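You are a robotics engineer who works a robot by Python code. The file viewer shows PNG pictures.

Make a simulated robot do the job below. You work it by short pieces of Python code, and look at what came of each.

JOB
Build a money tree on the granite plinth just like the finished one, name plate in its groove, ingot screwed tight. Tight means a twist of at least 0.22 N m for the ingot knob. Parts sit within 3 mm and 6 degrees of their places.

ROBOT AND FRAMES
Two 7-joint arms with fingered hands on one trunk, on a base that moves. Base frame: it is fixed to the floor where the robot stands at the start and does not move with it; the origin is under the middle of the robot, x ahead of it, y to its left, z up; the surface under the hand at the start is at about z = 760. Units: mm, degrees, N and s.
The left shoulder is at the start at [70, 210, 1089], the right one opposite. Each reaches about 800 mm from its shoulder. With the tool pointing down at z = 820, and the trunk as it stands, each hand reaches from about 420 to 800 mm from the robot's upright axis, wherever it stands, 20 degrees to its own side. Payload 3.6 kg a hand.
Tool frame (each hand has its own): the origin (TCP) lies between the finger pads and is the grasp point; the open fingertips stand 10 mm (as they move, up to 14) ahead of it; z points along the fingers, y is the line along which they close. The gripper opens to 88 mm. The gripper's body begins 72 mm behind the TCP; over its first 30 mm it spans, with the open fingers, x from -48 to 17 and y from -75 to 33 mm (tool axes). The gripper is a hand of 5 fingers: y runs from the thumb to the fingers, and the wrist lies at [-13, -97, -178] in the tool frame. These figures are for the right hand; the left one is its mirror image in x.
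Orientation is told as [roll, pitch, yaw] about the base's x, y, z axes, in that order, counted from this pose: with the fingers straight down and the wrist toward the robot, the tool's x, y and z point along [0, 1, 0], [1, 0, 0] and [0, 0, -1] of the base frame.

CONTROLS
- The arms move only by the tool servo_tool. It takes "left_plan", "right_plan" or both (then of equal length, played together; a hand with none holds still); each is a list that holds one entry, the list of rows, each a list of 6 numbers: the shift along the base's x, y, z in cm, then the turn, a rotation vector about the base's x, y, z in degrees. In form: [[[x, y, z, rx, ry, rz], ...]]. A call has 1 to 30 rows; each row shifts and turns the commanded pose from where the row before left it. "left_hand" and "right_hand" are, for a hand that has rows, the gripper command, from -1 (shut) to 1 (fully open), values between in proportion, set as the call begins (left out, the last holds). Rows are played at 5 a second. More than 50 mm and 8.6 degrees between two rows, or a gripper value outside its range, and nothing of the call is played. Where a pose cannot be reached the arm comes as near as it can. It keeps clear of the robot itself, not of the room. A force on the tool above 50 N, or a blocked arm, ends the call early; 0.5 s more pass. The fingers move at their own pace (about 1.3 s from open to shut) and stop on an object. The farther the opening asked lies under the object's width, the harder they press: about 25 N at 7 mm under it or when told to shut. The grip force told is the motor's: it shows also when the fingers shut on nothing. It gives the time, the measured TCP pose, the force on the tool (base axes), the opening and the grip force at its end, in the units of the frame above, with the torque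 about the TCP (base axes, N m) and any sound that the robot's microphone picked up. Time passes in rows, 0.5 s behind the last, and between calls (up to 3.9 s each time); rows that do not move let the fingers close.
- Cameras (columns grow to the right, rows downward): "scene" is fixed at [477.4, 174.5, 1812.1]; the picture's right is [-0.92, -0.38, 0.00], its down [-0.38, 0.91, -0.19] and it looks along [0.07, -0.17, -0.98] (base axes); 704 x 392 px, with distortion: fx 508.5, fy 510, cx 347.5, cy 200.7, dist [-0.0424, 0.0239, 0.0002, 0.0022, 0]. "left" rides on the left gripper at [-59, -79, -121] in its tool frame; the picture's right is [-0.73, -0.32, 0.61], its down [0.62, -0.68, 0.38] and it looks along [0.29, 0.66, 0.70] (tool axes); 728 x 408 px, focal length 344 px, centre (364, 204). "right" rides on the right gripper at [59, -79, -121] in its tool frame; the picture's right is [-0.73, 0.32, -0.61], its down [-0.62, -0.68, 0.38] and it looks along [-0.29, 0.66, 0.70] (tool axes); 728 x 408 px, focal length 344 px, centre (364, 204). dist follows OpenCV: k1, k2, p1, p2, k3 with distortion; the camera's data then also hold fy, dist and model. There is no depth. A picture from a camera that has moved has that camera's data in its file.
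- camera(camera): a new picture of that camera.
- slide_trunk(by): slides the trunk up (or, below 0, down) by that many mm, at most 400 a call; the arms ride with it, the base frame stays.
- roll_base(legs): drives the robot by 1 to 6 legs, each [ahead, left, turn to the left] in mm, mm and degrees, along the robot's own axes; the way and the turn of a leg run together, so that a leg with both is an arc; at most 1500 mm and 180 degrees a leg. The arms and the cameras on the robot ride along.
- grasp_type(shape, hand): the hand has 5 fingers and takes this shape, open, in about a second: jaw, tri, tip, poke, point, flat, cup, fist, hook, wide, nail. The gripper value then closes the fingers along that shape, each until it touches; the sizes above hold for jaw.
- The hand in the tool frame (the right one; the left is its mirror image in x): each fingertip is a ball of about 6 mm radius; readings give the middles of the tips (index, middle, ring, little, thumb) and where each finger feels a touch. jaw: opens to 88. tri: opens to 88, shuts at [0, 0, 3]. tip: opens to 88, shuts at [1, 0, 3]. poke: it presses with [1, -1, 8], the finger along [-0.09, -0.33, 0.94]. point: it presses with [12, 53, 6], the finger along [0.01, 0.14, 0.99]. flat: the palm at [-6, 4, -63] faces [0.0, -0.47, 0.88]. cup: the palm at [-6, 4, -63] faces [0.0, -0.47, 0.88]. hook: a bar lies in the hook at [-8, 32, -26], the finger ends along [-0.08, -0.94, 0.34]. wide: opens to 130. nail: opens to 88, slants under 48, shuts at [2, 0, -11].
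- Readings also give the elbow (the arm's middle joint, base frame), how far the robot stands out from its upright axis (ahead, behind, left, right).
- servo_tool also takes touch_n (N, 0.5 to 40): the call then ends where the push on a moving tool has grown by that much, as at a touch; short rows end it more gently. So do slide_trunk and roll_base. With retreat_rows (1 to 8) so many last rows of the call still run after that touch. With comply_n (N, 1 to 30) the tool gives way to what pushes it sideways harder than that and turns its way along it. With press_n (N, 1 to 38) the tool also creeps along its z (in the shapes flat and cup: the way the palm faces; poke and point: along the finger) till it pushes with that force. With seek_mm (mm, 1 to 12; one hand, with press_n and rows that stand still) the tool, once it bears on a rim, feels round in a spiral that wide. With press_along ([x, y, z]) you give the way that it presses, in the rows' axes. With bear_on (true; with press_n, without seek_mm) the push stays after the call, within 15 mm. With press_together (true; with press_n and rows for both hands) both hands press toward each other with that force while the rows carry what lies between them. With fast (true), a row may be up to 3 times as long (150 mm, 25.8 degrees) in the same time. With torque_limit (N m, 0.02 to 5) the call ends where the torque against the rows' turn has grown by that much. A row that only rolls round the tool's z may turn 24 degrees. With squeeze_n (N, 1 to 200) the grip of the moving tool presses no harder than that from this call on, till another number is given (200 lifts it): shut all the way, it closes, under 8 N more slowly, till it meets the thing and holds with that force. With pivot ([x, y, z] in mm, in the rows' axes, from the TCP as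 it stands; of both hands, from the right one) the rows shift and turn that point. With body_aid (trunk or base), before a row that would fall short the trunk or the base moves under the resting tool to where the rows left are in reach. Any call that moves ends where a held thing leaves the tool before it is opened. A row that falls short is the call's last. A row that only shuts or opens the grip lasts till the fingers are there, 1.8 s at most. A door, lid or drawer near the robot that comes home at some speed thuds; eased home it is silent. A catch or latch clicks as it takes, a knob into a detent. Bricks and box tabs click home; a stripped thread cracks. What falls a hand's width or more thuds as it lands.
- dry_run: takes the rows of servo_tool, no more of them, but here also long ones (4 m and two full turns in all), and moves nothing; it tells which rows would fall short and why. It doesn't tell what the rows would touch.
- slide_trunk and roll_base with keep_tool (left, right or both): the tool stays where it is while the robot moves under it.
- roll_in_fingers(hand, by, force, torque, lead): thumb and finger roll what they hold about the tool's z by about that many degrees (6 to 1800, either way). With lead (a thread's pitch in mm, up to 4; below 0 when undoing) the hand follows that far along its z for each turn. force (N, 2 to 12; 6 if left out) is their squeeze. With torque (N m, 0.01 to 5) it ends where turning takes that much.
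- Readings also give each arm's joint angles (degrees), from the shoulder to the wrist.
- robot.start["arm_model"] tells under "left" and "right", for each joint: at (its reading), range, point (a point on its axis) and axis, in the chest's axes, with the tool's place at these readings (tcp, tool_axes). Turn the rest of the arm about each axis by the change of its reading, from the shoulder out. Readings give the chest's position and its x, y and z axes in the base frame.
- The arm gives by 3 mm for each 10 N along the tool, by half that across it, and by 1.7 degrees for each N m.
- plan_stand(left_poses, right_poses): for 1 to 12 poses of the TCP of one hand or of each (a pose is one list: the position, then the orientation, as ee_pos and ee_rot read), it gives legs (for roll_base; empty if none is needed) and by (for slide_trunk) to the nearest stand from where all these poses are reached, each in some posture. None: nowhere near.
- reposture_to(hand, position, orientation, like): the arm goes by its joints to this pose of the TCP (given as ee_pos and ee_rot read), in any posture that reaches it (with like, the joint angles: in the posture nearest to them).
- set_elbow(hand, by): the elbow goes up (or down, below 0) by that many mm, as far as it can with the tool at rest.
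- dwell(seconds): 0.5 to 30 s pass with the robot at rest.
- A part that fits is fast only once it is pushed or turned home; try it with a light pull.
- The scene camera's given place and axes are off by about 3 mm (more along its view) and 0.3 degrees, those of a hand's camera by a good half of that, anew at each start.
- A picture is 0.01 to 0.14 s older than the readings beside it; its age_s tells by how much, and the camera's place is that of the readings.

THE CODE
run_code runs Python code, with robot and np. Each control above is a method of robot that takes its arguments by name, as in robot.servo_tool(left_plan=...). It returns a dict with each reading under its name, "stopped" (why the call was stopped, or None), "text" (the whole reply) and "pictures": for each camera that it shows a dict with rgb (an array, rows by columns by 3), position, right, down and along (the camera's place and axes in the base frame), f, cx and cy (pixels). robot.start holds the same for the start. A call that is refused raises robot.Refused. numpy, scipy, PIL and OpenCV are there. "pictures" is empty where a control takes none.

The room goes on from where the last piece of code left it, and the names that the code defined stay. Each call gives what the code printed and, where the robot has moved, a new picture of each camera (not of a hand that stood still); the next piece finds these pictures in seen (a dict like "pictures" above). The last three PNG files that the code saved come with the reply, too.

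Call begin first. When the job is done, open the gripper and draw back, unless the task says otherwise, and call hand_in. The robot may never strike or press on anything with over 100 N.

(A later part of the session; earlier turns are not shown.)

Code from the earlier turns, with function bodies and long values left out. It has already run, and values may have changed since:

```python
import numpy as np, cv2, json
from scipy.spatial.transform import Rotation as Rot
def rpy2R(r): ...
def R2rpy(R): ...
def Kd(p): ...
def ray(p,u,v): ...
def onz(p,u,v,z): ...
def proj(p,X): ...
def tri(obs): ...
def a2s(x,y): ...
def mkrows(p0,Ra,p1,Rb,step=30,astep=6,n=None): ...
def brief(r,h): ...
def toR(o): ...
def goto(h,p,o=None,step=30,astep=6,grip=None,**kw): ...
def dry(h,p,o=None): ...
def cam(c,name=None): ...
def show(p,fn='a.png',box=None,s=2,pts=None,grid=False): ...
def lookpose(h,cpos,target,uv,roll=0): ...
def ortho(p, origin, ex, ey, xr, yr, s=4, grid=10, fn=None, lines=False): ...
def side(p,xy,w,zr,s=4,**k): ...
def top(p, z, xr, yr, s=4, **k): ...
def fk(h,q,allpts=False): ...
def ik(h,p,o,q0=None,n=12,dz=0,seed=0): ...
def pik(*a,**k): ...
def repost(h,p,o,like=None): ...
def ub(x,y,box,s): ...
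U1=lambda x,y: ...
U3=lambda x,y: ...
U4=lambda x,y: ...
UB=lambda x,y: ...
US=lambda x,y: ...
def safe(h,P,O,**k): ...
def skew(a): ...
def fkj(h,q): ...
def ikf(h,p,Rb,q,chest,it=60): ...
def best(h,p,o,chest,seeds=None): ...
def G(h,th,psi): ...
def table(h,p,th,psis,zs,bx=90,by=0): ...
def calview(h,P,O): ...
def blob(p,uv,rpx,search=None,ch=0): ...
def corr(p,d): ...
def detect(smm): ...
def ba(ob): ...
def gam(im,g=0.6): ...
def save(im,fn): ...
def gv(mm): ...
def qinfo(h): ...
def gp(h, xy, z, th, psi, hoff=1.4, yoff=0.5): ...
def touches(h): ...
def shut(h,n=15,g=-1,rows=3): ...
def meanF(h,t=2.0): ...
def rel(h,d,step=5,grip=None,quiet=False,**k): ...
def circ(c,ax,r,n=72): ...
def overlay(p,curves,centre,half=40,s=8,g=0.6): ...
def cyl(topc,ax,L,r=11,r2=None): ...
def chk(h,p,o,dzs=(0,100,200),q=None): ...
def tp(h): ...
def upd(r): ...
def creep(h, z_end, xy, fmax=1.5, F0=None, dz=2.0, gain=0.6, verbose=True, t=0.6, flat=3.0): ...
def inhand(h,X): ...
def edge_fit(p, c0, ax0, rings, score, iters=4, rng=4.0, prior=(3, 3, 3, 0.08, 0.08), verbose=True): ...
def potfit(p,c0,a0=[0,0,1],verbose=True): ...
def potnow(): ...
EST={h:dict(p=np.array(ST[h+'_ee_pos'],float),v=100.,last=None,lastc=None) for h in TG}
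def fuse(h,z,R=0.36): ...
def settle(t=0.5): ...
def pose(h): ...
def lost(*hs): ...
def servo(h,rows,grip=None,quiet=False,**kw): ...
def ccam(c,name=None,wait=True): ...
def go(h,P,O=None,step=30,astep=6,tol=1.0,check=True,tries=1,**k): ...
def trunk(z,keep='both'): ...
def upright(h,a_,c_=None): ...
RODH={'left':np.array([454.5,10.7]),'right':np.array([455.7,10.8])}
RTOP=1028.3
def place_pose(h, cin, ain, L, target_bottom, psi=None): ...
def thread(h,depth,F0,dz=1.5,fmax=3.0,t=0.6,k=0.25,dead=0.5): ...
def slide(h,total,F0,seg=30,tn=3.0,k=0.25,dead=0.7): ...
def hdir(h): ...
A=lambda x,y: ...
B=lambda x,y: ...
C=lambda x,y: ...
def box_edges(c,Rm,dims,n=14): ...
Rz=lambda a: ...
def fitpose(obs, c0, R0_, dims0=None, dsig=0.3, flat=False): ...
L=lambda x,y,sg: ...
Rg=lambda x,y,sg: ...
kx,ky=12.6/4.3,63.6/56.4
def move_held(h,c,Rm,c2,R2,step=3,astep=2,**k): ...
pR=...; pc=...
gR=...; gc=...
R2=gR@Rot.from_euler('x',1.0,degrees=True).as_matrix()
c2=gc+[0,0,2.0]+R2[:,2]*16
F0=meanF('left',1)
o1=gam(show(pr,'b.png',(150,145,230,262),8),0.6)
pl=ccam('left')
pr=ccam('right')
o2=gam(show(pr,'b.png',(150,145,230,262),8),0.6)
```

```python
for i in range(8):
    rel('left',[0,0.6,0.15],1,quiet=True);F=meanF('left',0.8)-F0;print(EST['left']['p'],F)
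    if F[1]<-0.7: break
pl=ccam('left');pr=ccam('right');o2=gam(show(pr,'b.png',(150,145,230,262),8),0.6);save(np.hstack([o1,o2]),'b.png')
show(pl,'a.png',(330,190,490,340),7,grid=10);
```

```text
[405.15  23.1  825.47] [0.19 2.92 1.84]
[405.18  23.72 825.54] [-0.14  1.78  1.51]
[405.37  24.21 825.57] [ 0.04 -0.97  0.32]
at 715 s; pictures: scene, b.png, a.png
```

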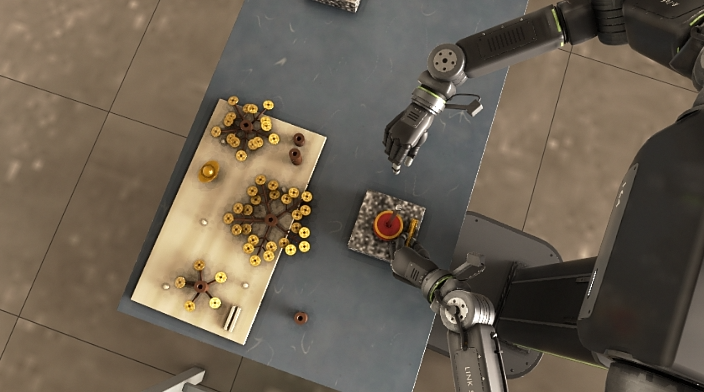

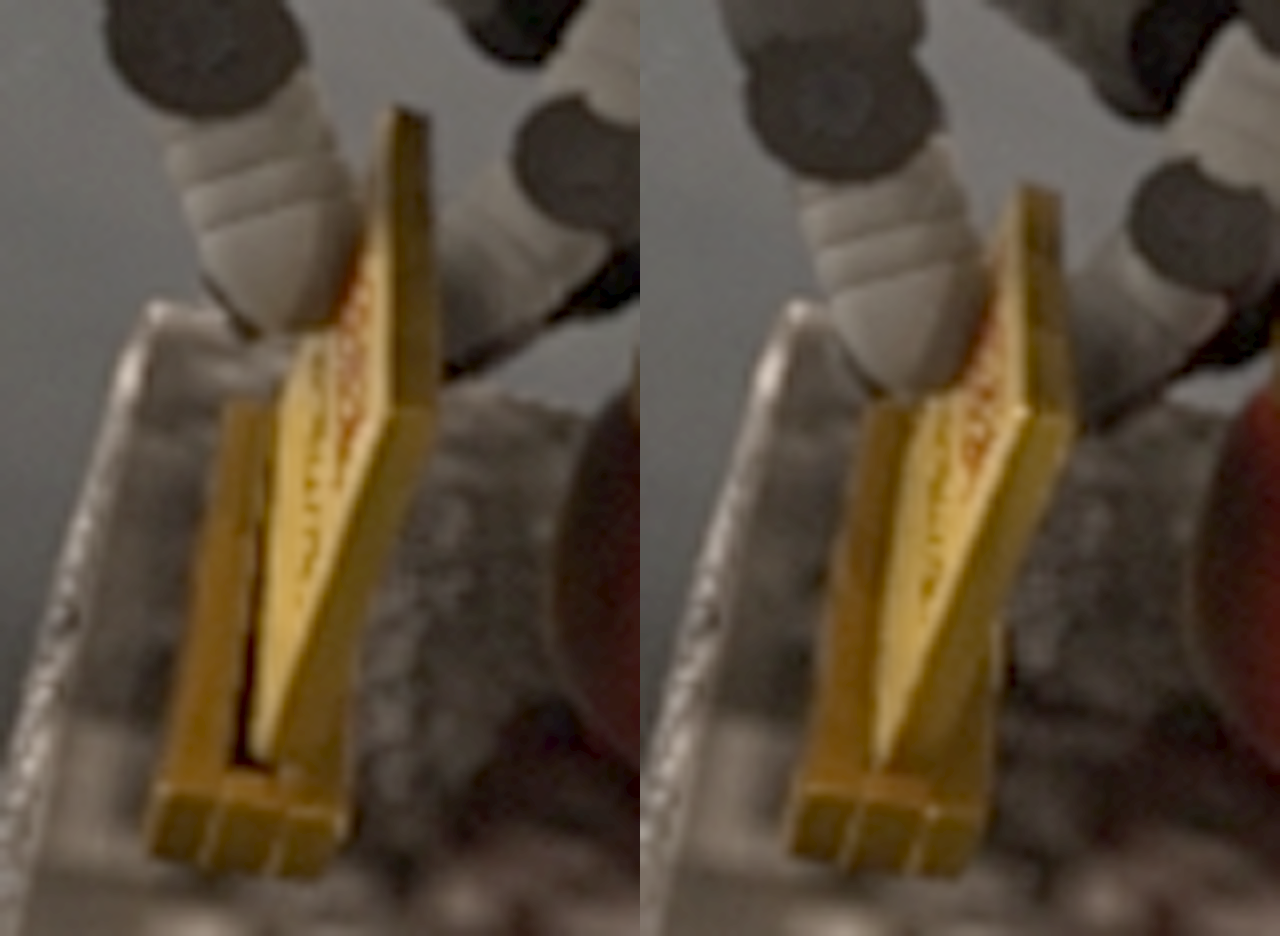

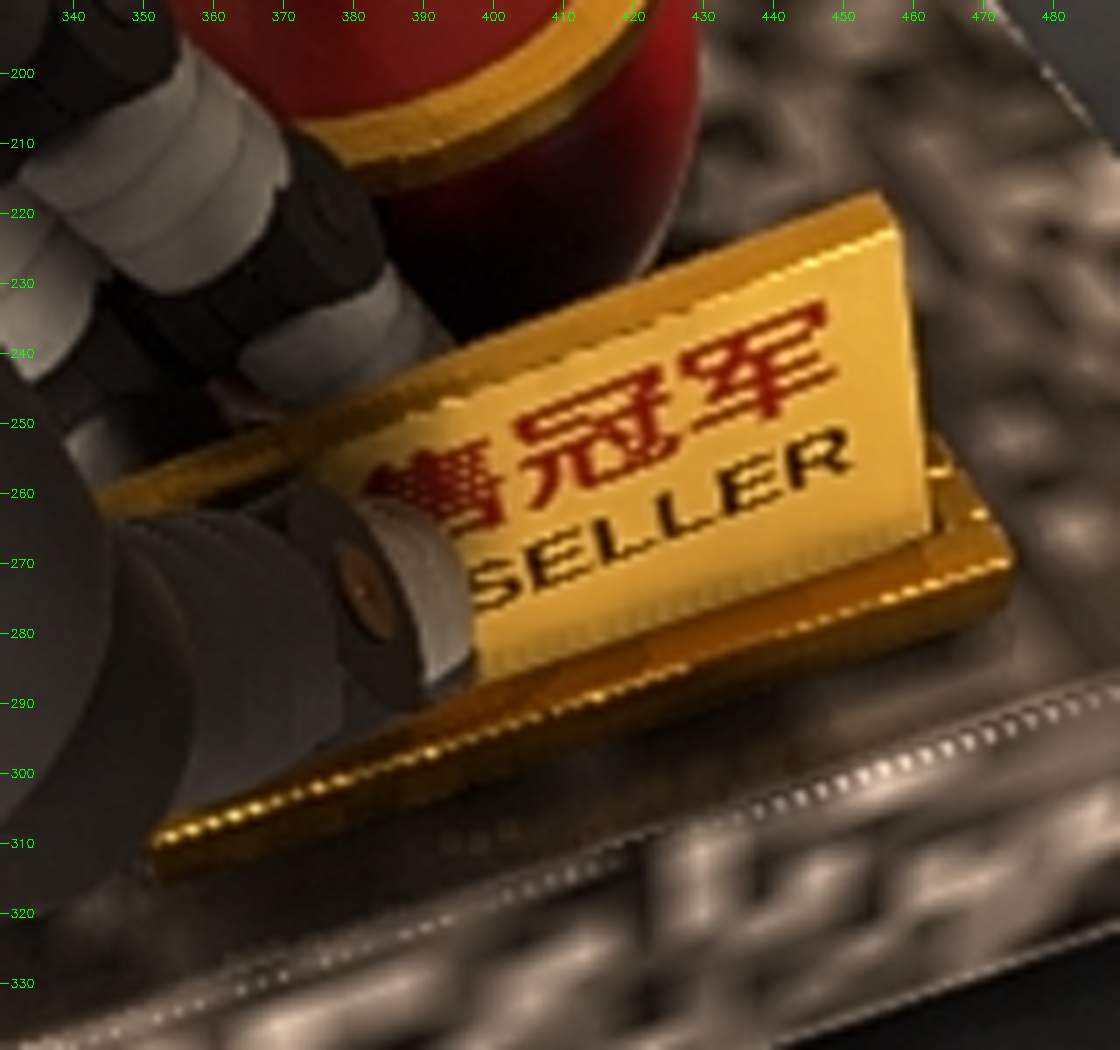

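```python
for i in range(4):
    servo('left',[[0,-0.055,-0.05,1.4,0.1,0]],quiet=True);F=meanF('left',0.8)-F0;print(EST['left']['p'],F)
    if F[2]>2.5: break
    if abs(F[1])>0.8: rel('left',[0,np.clip(F[1]*.2,-.5,.5),0],1,quiet=True)
for i in range(6):
    if F[2]>1.8: break
    rel('left',[0,np.clip(F[1]*.2,-.5,.5),-0.6],1,quiet=True);F=meanF('left',0.8)-F0;print(EST['left']['p'],F)
pl=ccam('left');pr=ccam('right');o2=gam(show(pr,'b.png',(150,145,230,262),8),0.6);save(np.hstack([o1,o2]),'b.png')
show(pl,'a.png',(330,190,490,340),7,grid=10);
```

```text
[405.29  23.61 825.18] [ 0.36 -0.26 -0.24]
[405.61  22.99 824.54] [-0.13 -0.23 -0.01]
[405.85  22.36 823.87] [ 0.46 -1.05  0.72]
[405.76  21.68 823.5 ] [ 0.05 -0.08  1.56]
[405.76  21.67 822.9 ] [ 0.41 -0.01  1.59]
[405.66  21.65 822.57] [-0.03  1.16  3.81]
at 724 s; pictures: scene, left, b.png, a.png
```

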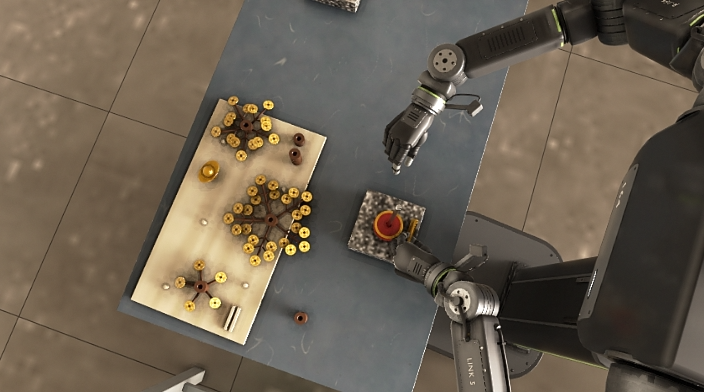

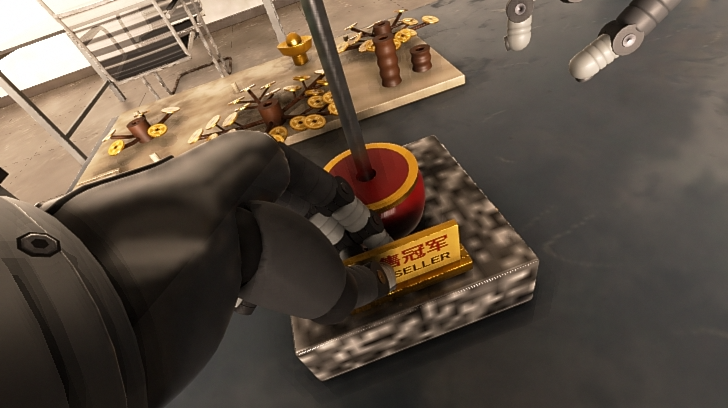

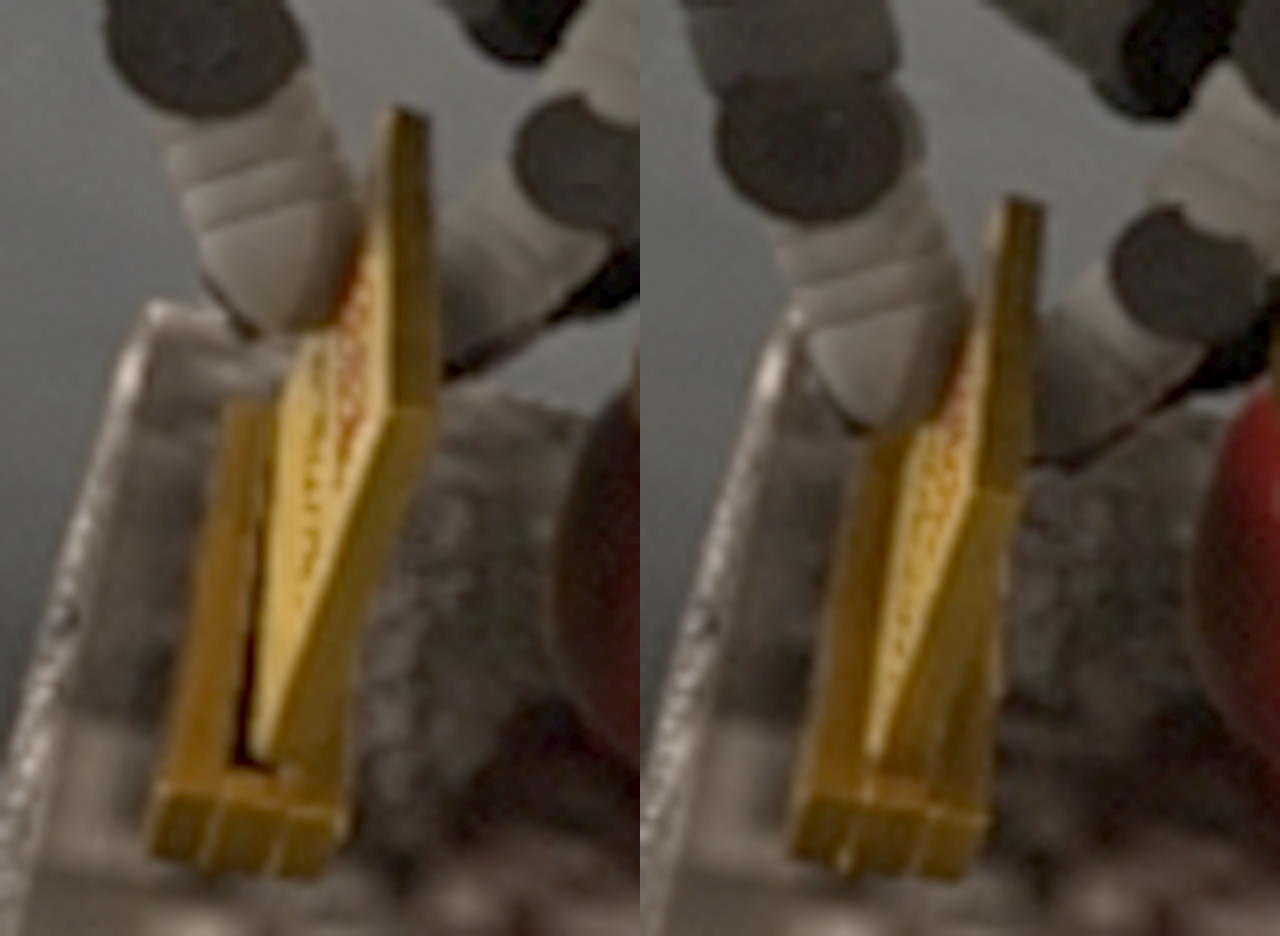

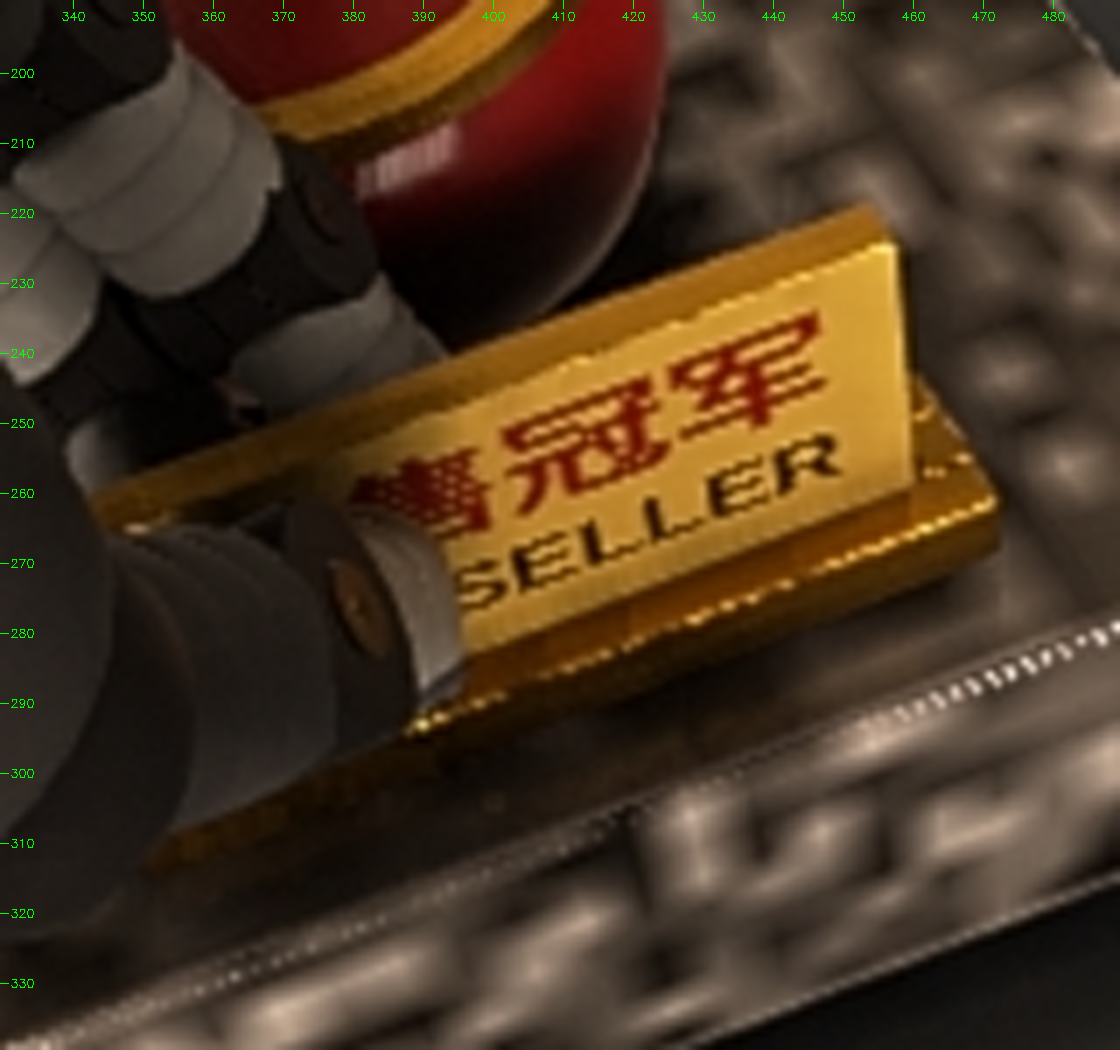

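```python
servo('left',[[0]*6]*5,grip=gv(13),quiet=True);tp('left');print(meanF('left',1))
r=rel('left',[-1,12,26],3,touch_n=3);r=rel('left',[-2,50,15],10);settle()
pl=ccam('left');pr=ccam('right')
exp=gc+[0,0,-7.6+15.85]
save(np.hstack([overlay(q_,box_edges(exp,gR,(3.45,55.2,31.7)),exp,65,5) for q_ in (pl,pr)]),'a.png');print(exp)
```

```text
open 11.9 grip 0.1 tips [[-7.4, 11.4, 2.6], [7.4, 12.2, 3.0], [-0.7, -8.6, 2.0]] touch [[-9.8, 26.6, -8.0], None, None, None, None]
[-2.35  0.66 -0.88]
left pos [404.7, 32.7, 847.5] rot [-27.3, -5.7, 6.5] F [-0.2, -0.3, 0.2] T [0.01, -0.02, -0.01] open 12.0 grip 0.1 stop None
left pos [402.9, 82.4, 863.3] rot [-27.3, -5.7, 6.5] F [0.2, -1.1, 0.1] T [0.0, 0.03, -0.03] open 12.0 grip 0.1 stop None
[407.25   7.24 815.36]
at 733 s; pictures: scene, left, a.png
```

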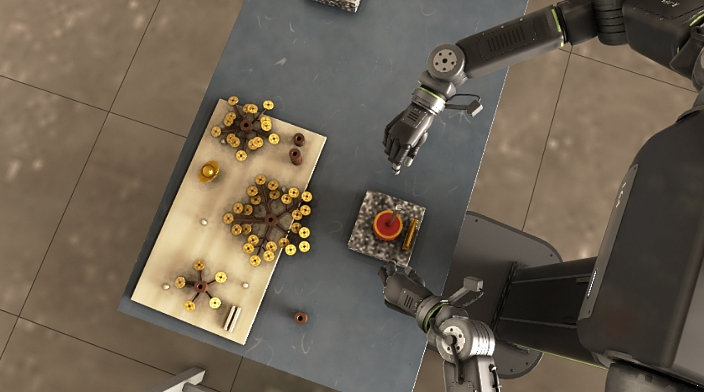

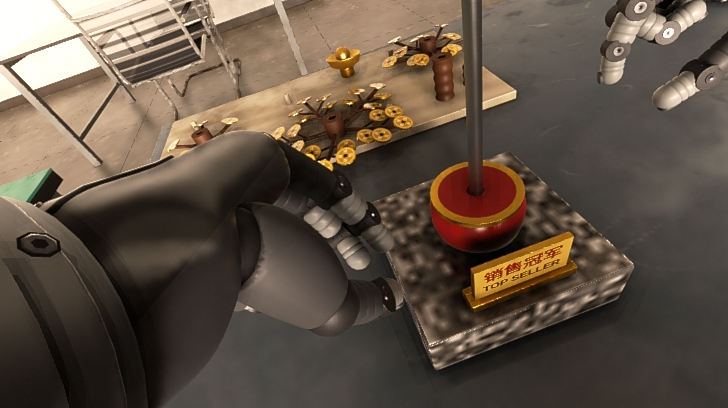

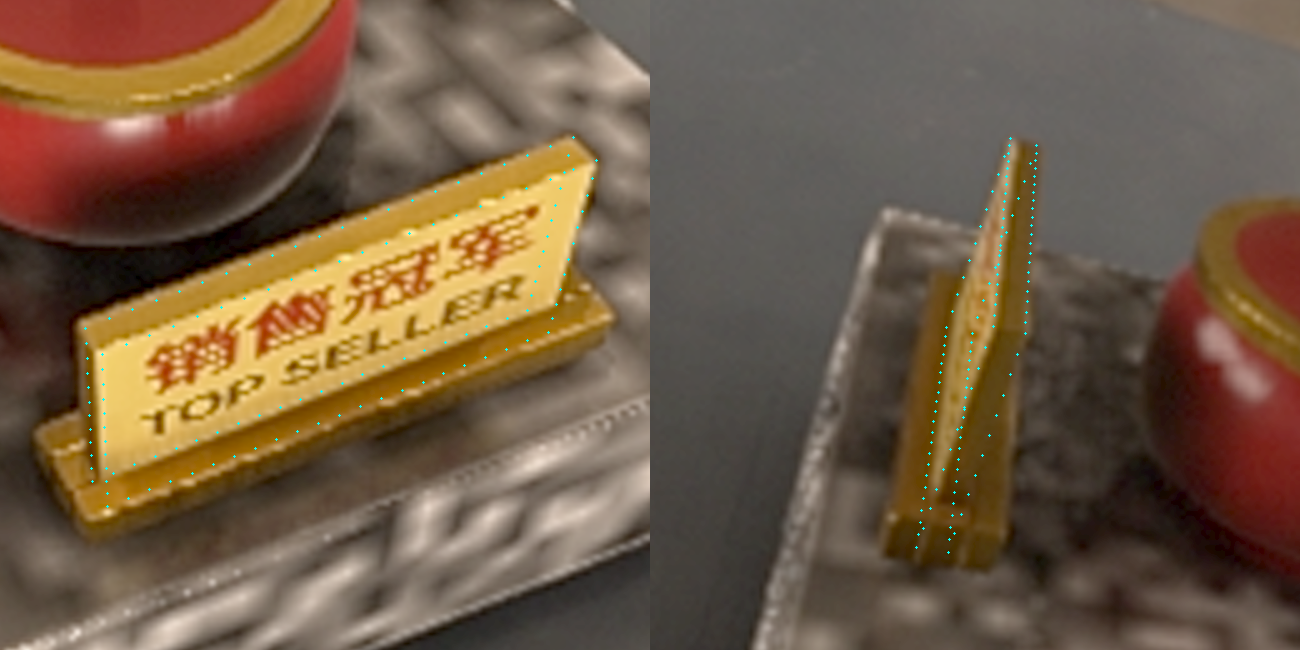

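```python
go('left',[520,190,900],G('left',30,-35),tol=5)
go('right',[560,-130,900],G('right',30,35),tol=5)
trunk(1100);qinfo('left');qinfo('right')
upd(robot.grasp_type(shape='tip',hand='right'))
def topfit(p,c0,a0=[0,0,1],r=11.5,prior=(3,3,3,.06,.06),verbose=True,rng=5):
    im=p['rgb'].astype('f4')
    for k in range(2):
        uv=proj(p,circ(c0,a0,8.5,24));col=np.median(im[uv[:,1].round().astype(int).clip(0,407),uv[:,0].round().astype(int).clip(0,727)],0)
        d=np.linalg.norm(np.log(im+8)-np.log(col+8),axis=2);sc={'o':np.minimum(d,0.5),'h':np.log(im[...,0]+8)}
        c0,a1=edge_fit(p,c0,a0,[(r,0,1,'o'),(4.5,-1,1,'h')],sc,rng=rng if k==0 else 2.5,prior=prior,verbose=verbose and k==1)
    return c0,a1
SP4=np.array([684.1,-51.0,819.3])
P,O=gp('right',SP4,SP4[2]-6.5,30,25,hoff=1.4,yoff=-0.5)
go('right',P+[0,0,45],O,grip=gv(38),tol=2);qinfo('right')
go('right',P+[0,0,14],O,step=8)
p=ccam('right');c_,a_=topfit(p,SP4);save(overlay(p,cyl(c_,a_,50,11.5)+[circ(c_-a_,a_,4.5,24)],c_-[0,0,15],55,8),'a.png');tp('right')
```

```text
left est [521.7 189.5 896.6] rot [-30.0, -0.2, -35.2] F [0.05, 0.21, -0.2] open 12.7 grip 0.1
right est [ 559.6 -131.4  901.1] rot [30.0, 0.1, 35.0] F [0.08, -0.11, -0.18] open 25.1 grip 0.1
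trunk [92.0, -7.4, 1103.1] None
  q [128.3, 67.9, -146.8, 117.0, -44.8, 29.2, 166.1] elbow [275.5, 479.4, 1162.2] chest [92.0, -7.4, 1103.2]
  q [71.5, 60.9, -77.0, 111.8, 98.7, -47.1, 18.1] elbow [325.0, -471.1, 1050.0] chest [92.0, -7.4, 1103.2]
right est [685.3 -51.7 858.3] rot [30.1, -0.1, 25.0] F [-0.2, 0.15, 0.22] open 36.8 grip 0.0
  q [72.3, 35.5, -79.9, 82.3, 89.2, -42.6, 25.1] elbow [412.5, -372.1, 1027.9] chest [92.4, -7.2, 1101.6]
right est [685.1 -51.8 827.3] rot [30.2, 0.1, 25.0] F [0.14, 0.18, 0.13] open 36.8 grip 0.0
   fit [685.26 -50.23 815.02] tilt xy deg [ 0.41 -0.82] n [77, 85] med 0.25262997636900764
  open 36.8 grip 0.0 tips [[-0.4, 24.3, 2.9], [-7.0, -2.4, -39.8], [0.4, -25.3, 2.9]] touch None
at 751 s; pictures: scene, right, left, a.png
```

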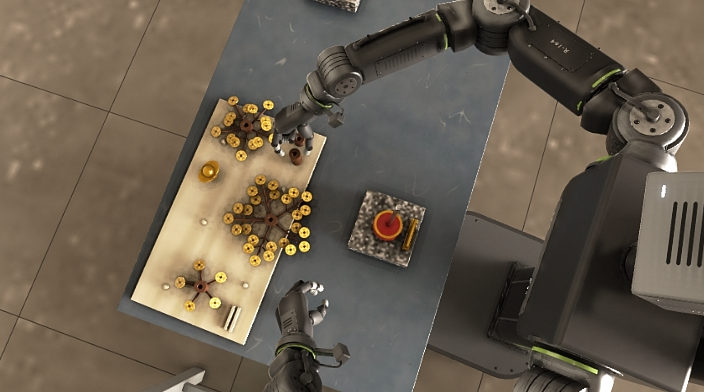

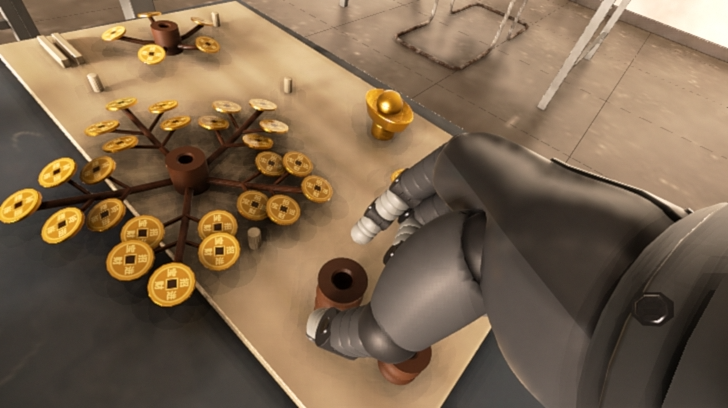

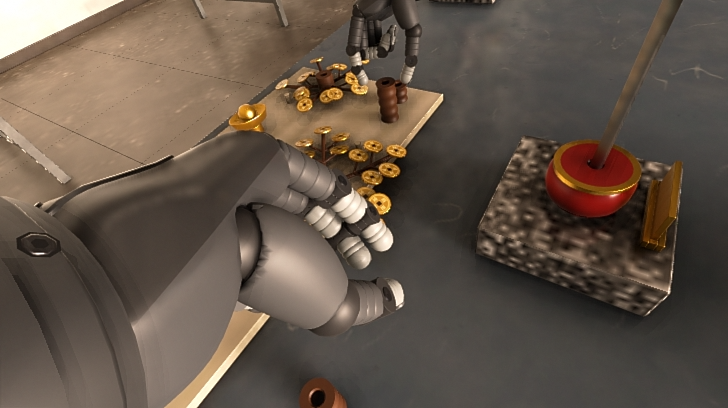

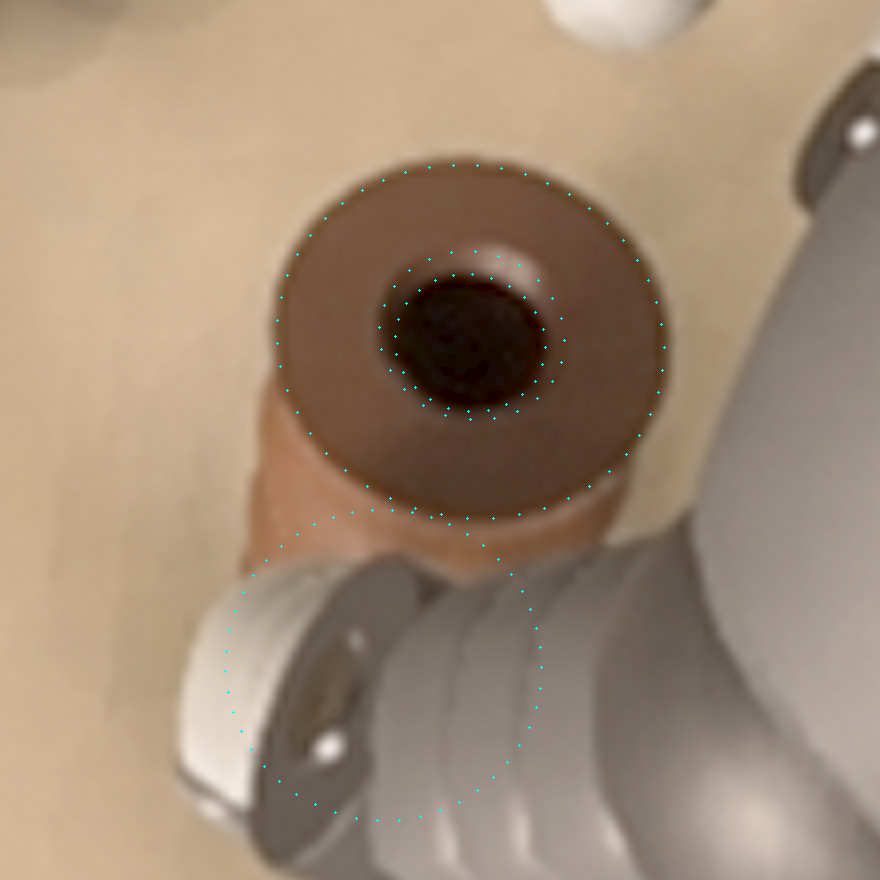

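```python
def topxy(p,c0,verbose=True):
    # centre of the top face at known height
    c_,a_=topfit(p,c0,verbose=False);X=onz(p,*proj(p,c_),c0[2])
    if verbose: print('   top',X,'tilt',np.degrees(a_[:2]))
    return X,a_
c_,a_=topxy(p,SP4)
P,O=gp('right',c_,SP4[2]-6.5,30,25,hoff=1.4,yoff=-0.5)
go('right',P,O,step=3,touch_n=3,tries=0)
c_,a_=topxy(ccam('right'),SP4);print(inhand('right',c_))
servo('right',[[0]*6]*5,grip=gv(27),quiet=True)
shut('right',5,rows=6)
c_,a_=topxy(ccam('right'),SP4);CIN=inhand('right',c_);print(CIN)
F0=meanF('right',1);rel('right',[0,0,22],2.5);print(meanF('right',1)-F0);tp('right')
p=ccam('right');p0,Ra=pose('right');c_,a_=topxy(p,p0+Ra@CIN);print(inhand('right',c_))
pl=ccam('left');cv_=cyl(c_,[0,0,1],50,11.5)
save(np.hstack([overlay(p,cv_,c_-[0,0,20],50,7),overlay(pl,cv_,c_-[0,0,25],35,10)]),'a.png')
```

```text
top [683.33 -51.56 819.3 ] tilt [ 0.41 -0.82]
right est [684.8 -52.9 812.3] rot [30.2, 0.1, 25.0] F [0.0, 0.19, -0.12] open 36.8 grip 0.1
   top [683.55 -51.49 819.3 ] tilt [0.17 1.53]
[ 4.84 -1.01 -5.04]
right pos [685.8, -53.4, 811.3] rot [30.2, 0.1, 25.0] F [-0.1, -0.4, -0.1] T [0.0, -0.01, 0.01] open 16.8 grip 4.9 stop None
  tips [[-0.2, 15.6, 3.5], [-7.1, -1.4, -48.2], [-21.1, -4.3, -53.7], [-31.6, -4.8, -58.6], [0.1, -14.2, 3.4]]
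right_touch: [[0.2, 11.3, 3.6], -, -, -, [-0.5, -9.5, 3.1]]
   top [684.03 -50.99 819.3 ] tilt [-2.84  0.31]
[ 5.06 -0.36 -4.91]
right pos [685.4, -53.3, 834.0] rot [30.2, 0.1, 24.9] F [-0.8, -0.1, -0.2] T [0.02, 0.02, 0.0] open 16.8 grip 5.1 stop None
[ 0.01  0.34 -0.35]
  open 16.8 grip 5.1 tips [[-0.2, 15.6, 3.5], [-7.1, -1.4, -48.2], [0.1, -14.2, 3.4]] touch [[-0.3, 11.4, 3.5], None, None, None, [0.2, -10.3, 2.7]]
   top [683.88 -51.07 840.93] tilt [-2.38  0.67]
[ 5.06 -0.36 -4.91]
at 763 s; pictures: scene, right, a.png
```

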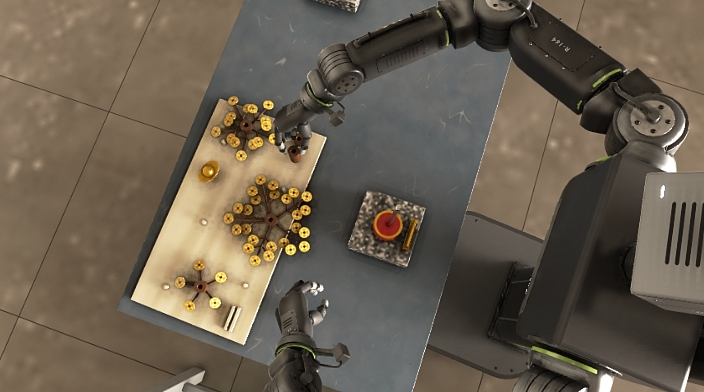

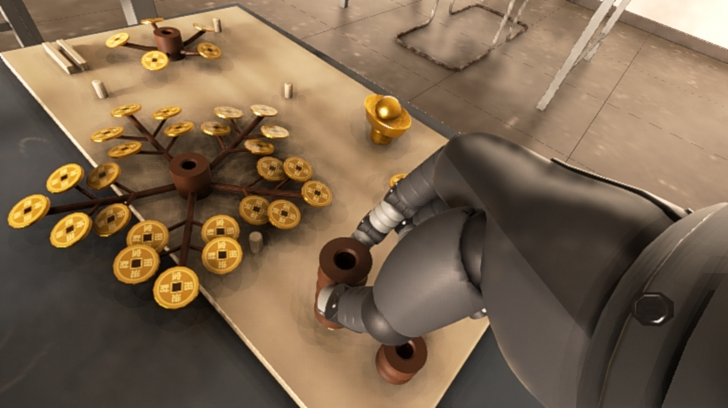

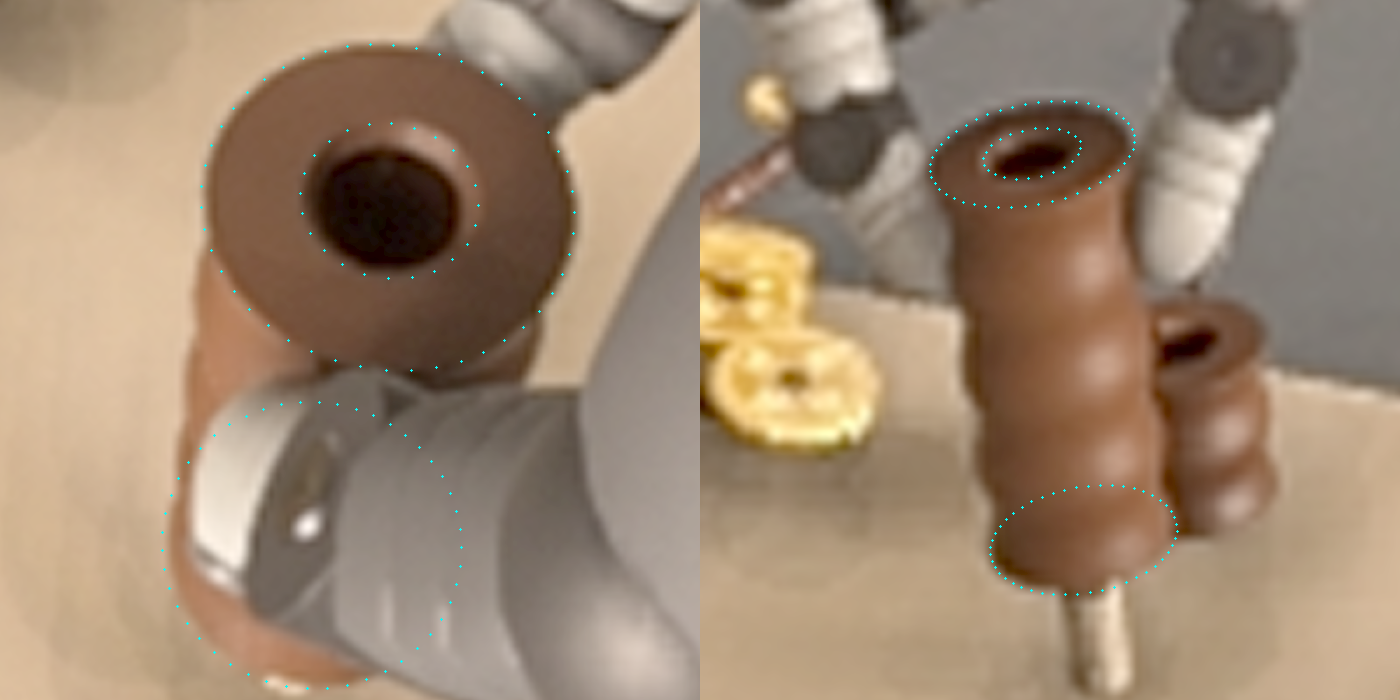

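```python
go('right',[640,-90,865],G('right',30,35),step=12,tol=5);tp('right')
go('left',[620,250,1000],G('left',30,-20),tol=6);qinfo('left')
r=repost('left',[620,260,1000],G('left',30,-20),[75,68,-70,105,110,-52,15]);lost('left');settle()
Pv,Ov=lookpose('left',np.array([560,215,905.]),[456,11,845],(560,190),-20);print(Pv,Ov);chk('left',Pv,Ov,(0,))
Pv2,Ov2=lookpose('left',np.array([520,235,925.]),[456,11,850],(540,190),-20);print(Pv2,Ov2);chk('left',Pv2,Ov2,(0,))
```

```text
right est [641.2 -90.  865. ] rot [29.7, 0.0, 35.3] F [-0.21, 0.17, -0.71] open 17.0 grip 4.8
  open 17.0 grip 4.8 tips [[-0.2, 15.6, 3.5], [-7.1, -1.4, -48.2], [0.1, -14.2, 3.4]] touch [[0.2, 11.6, 3.3], None, None, None, [0.5, -10.2, 2.2]]
left est [620.2 251.6 998.7] rot [-29.9, -0.1, -20.2] F [-0.41, -0.29, 0.36] open 12.7 grip 0.1
  q [136.9, 61.5, -144.7, 97.2, -36.1, 40.0, 173.6] elbow [285.1, 466.7, 1204.0] chest [92.5, -6.4, 1103.7]
left pos [620.1, 259.6, 999.9] rot [-29.9, 0.0, -20.3] F [0.6, 0.8, -0.6] T [0.01, 0.02, 0.03] open 12.8 grip 0.1 stop None
[82.2, 69.9, -70.4, 95.8, 111.4, -61.8, 11.8] [292.6, 481.7, 1088.0]
[573.7   63.87 865.94] [-20.   -44.95 -90.81]
left
     [573.7   63.87 865.94]
     [-20.   -44.95 -90.81]
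     dz0: m0 [ 49  33 -52  70 139 -81 -76] ez933
[557.06  91.55 873.99] [-20.   -40.36 -81.65]
left
     [557.06  91.55 873.99]
     [-20.   -40.36 -81.65]
     dz0: m9 [ 40  41 -42  86 131 -72 -65] ez924
at 771 s; pictures: scene, right, left
```

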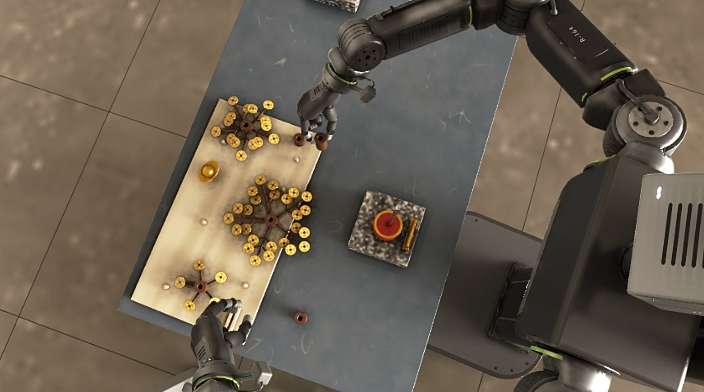

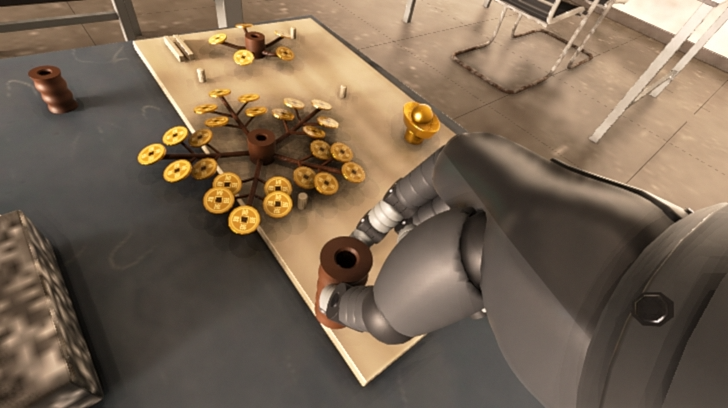

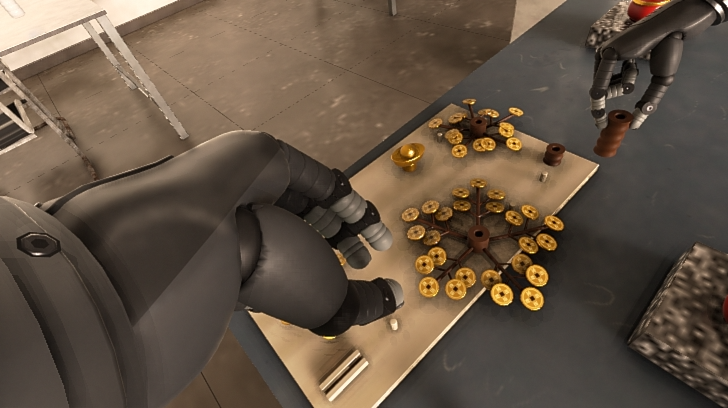

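```python
VIEW_L=([560,115,885],[-20,-36,-74])
go('left',*VIEW_L,tol=6);qinfo('left')
go('right',[560,-100,880],G('right',30,50),step=12,astep=4,tol=6);qinfo('right')
trunk(1303,None);tp('right')
AIN=rpy2R(G('right',30.2,25)).T@np.array([0,0,1.])
go('right',[520,-70,1100],G('right',30,55),step=12,tol=6)
P,Rb=place_pose('right',CIN,AIN,50,[*RODH['right'],RTOP+8])
go('right',P,Rb,step=10,tol=0.8);qinfo('right')
p=ccam('right');p0,Ra=pose('right');c_,a_=topxy(p,p0+Ra@CIN);print(inhand('right',c_))
pl=ccam('left');cv_=cyl(c_,[0,0,1],50,11.5)
save(np.hstack([overlay(p,cv_,c_-[0,0,20],50,7),gam(side(pl,RODH['left'],30,(1000,1100),7,grid=5))]),'a.png');print(pl['position'])
```

```text
left est [559.4 116.1 886. ] rot [-20.4, -36.0, -73.6] F [-0.13, -0.04, -0.42] open 12.8 grip 0.1
  q [49.8, 54.8, -58.8, 93.6, 142.1, -57.9, -66.5] elbow [319.3, 439.8, 982.0] chest [93.0, -5.9, 1098.0]
right est [ 558.9 -100.9  880. ] rot [29.9, 0.1, 49.8] F [0.1, 0.25, -0.43] open 15.9 grip 5.0
  q [68.7, 51.8, -74.4, 103.2, 106.6, -54.5, 0.6] elbow [355.9, -442.7, 1025.4] chest [92.7, -6.1, 1098.0]
trunk [92.3, -7.2, 1299.7] None
  open 17.2 grip 5.1 tips [[0.9, 15.1, 3.5], [-7.1, -1.4, -48.2], [-1.3, -14.2, 2.4]] touch [[0.4, 11.0, 2.6], None, None, None, [-1.1, -9.3, 2.3]]
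right est [ 518.4  -71.1 1100.5] rot [30.3, -0.1, 55.0] F [-0.36, 0.07, 0.11] open 16.4 grip 4.9
right est [ 457.5   10.6 1078.5] rot [29.9, 0.2, 55.0] F [-0.19, -0.21, -0.25] open 16.4 grip 4.9
  q [70.6, 42.6, -82.6, 121.7, 85.2, -47.5, 29.3] elbow [390.8, -402.2, 1225.1] chest [92.9, -6.9, 1301.5]
   top [ 455.62   12.16 1085.85] tilt [-1.52  0.94]
[ 5.41 -0.45 -4.71]
[ 504.98  249.9  1150.82]
at 789 s; pictures: scene, right, left, a.png
```

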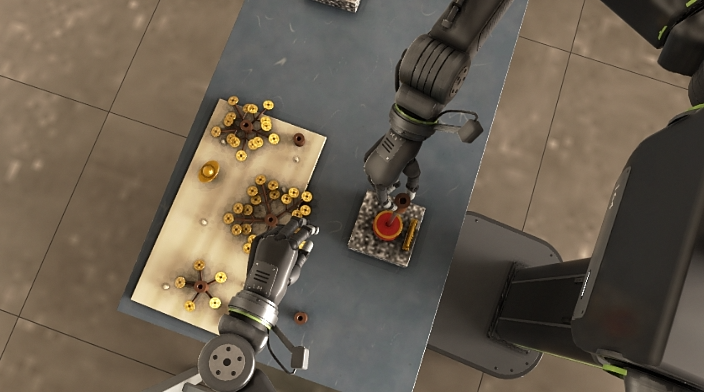

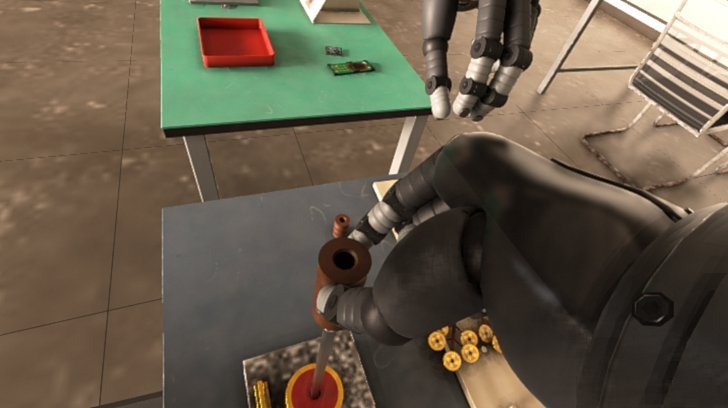

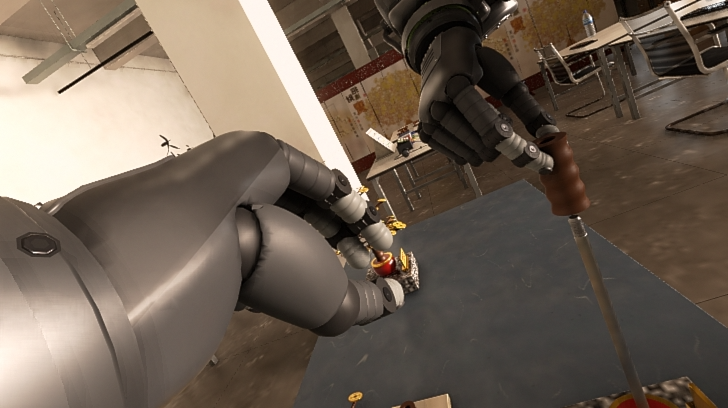

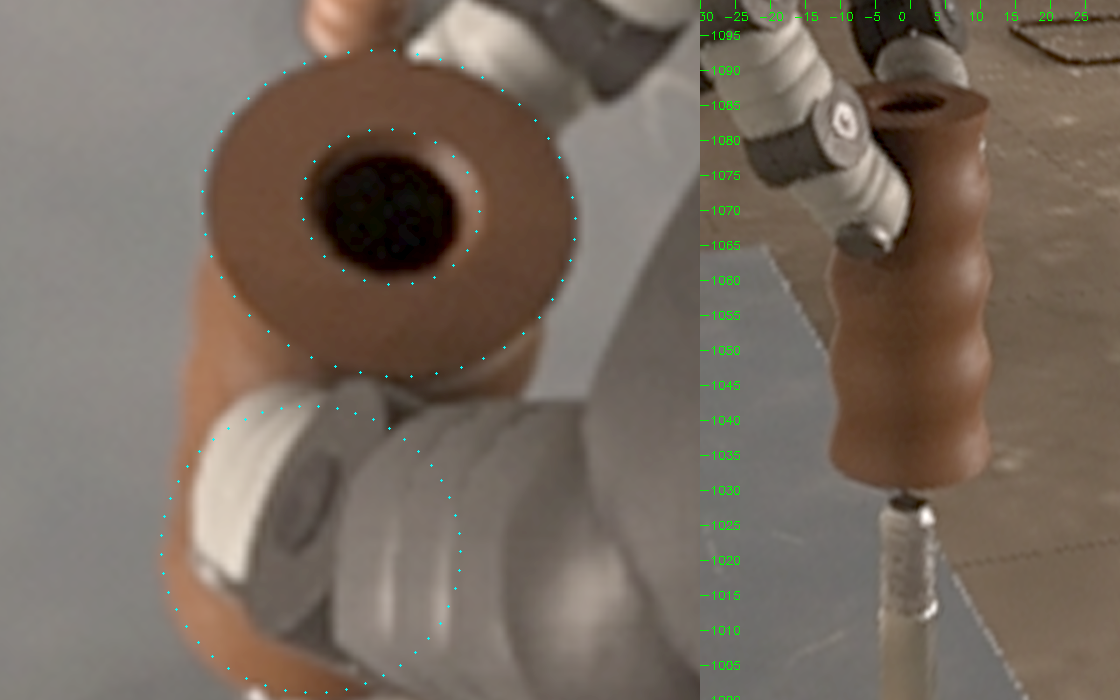

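```python
rel('right',[0.2,-0.9,-5],3,quiet=True);F0=meanF('right',1.2);print(F0)
ok=thread('right',10,F0,dz=1.25,fmax=1.5);print(ok)
if ok: ok=thread('right',48,F0,dz=4,fmax=2)
p=ccam('right');pl=ccam('left');p0,Ra=pose('right');c_,a_=topxy(p,p0+Ra@CIN);tp('right')
save(gam(side(pl,RODH['left'],30,(960,1060),7,grid=5)),'a.png')
```

```text
[-0.19  0.17 -0.34]
    [ 458.1   10.2 1072.8] [0.2 0.  0.1]
    [ 458.1   10.1 1071.8] [ 0.4 -0.5  0.2]
    [ 458.2   10.1 1070.5] [ 0.2 -0.1  0.1]
    [ 458.2   10.1 1069.2] [ 0.2 -0.6  0. ]
    [ 458.1   10.1 1068. ] [ 0.3 -0.1  0.5]
    [ 457.9   10.1 1066.9] [ 0.  -0.  -0.4]
    [ 458.    10.3 1065.7] [ 0.5 -0.2  0.1]
    [ 458.    10.3 1064.6] [ 0.1 -0.   0.1]
True
    [ 457.9   10.3 1060.5] [-0.1  0.  -0.1]
    [ 457.9   10.1 1056.3] [ 0.4  0.3 -0.1]
    [ 458.1   10.  1052.3] [ 0.6 -0.3 -0. ]
    [ 458.2   10.  1048.3] [ 0.3  0.1 -0.2]
    [ 458.3    9.8 1044.2] [ 0.   0.  -0.1]
    [ 458.2    9.9 1040.3] [-0.5 -0.  -0.2]
    [ 458.3   10.  1036.5] [-0.  -0.  -0.2]
    [ 458.3   10.  1032.4] [0.3 0.2 0.2]
    [ 458.3   10.  1028.4] [-0.  -0.2  0.2]
    [ 458.4   10.1 1024.4] [-0.6  0.8  0.3]
    [ 458.2   10.  1020.3] [-0.2  0.1 -0.1]
    [ 458.2    9.9 1016.2] [-0.3 -0.2  0.5]
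   top [ 456.35   10.09 1023.19] tilt [ 0.48 -1.15]
  open 15.3 grip 5.9 tips [[0.5, 13.7, 3.2], [-7.1, -1.4, -48.2], [0.5, -15.5, 3.1]] touch [[-0.1, 10.1, 2.9], None, None, None, [-0.3, -9.2, 2.9]]
at 815 s; pictures: scene, right, a.png
```

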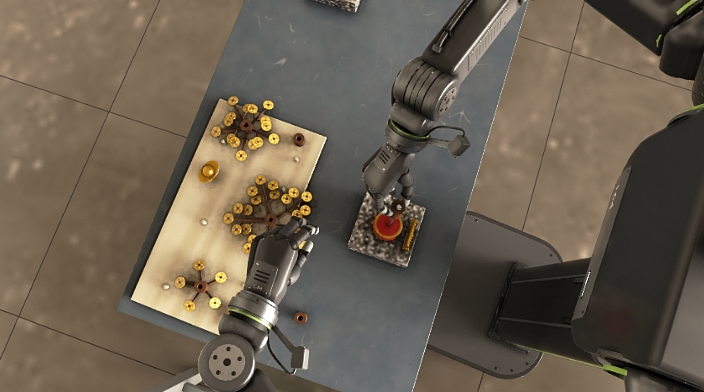

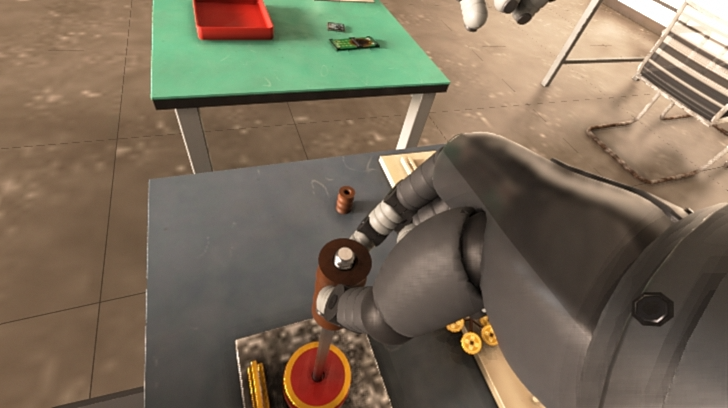

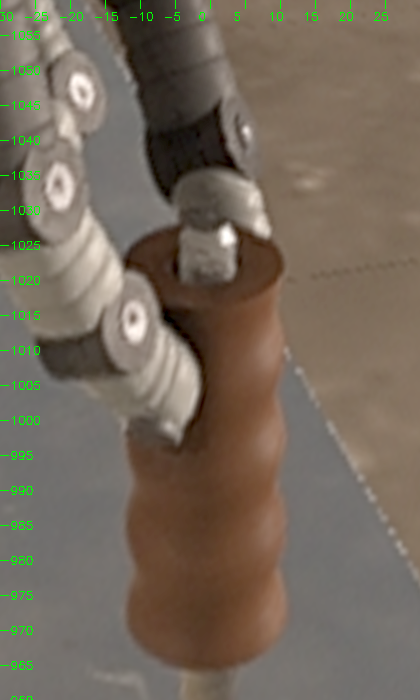

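```python
def finish(h,F0,gap,openw=36,tn=1.8,back=70):
    r=rel(h,[0,0,-(gap+4)],0.8,touch_n=tn);print('F',meanF(h,1.0)-F0,EST[h]['p'])
    servo(h,[[0]*6]*6,grip=gv(openw),quiet=True);tp(h)
    r=rel(h,[0,0,22],4,quiet=True,touch_n=3);assert not r['stopped']
    rel(h,-hdir(h)*back+[0,0,25],15,quiet=True);settle()
ok=slide('right',133,F0,seg=34);assert ok
finish('right',F0,5.8)
pl=ccam('left');pr=ccam('right')
save(np.hstack([gam(side(pl,RODH['left'],40,(790,910),7,grid=5)),gam(side(pr,RODH['right'],40,(790,910),7,grid=5))]),'a.png')
```

```text
[458.    9.9 982.2] [-0.3  0.3  0.1] 16.8 None
    [457.6   9.7 948.1] [ 0.2 -0.1 -0.2] 17.0 None
    [458.   10.2 913.8] [-0.4  0.   0. ] 17.0 None
    [458.7  10.5 882.6] [-0.2 -0.1  0.3] 17.1 None
right pos [459.0, 10.0, 878.4] rot [29.8, 0.3, 54.9] F [-1.5, 0.1, 0.3] T [0.02, 0.0, -0.02] open 17.1 grip 4.9 stop stopped in row 9 (right hand): the force on the tool changed by as much as was asked; the commanded pose now lies on the row's line, as far along as the tool got
F [-0.6   0.02  0.67] [459.   10.  878.4]
  open 35.0 grip 0.1 tips [[-0.1, 24.2, 2.9], [-8.0, -2.9, -39.8], [-0.5, -23.7, 3.1]] touch None
at 840 s; pictures: scene, right, left, a.png
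```

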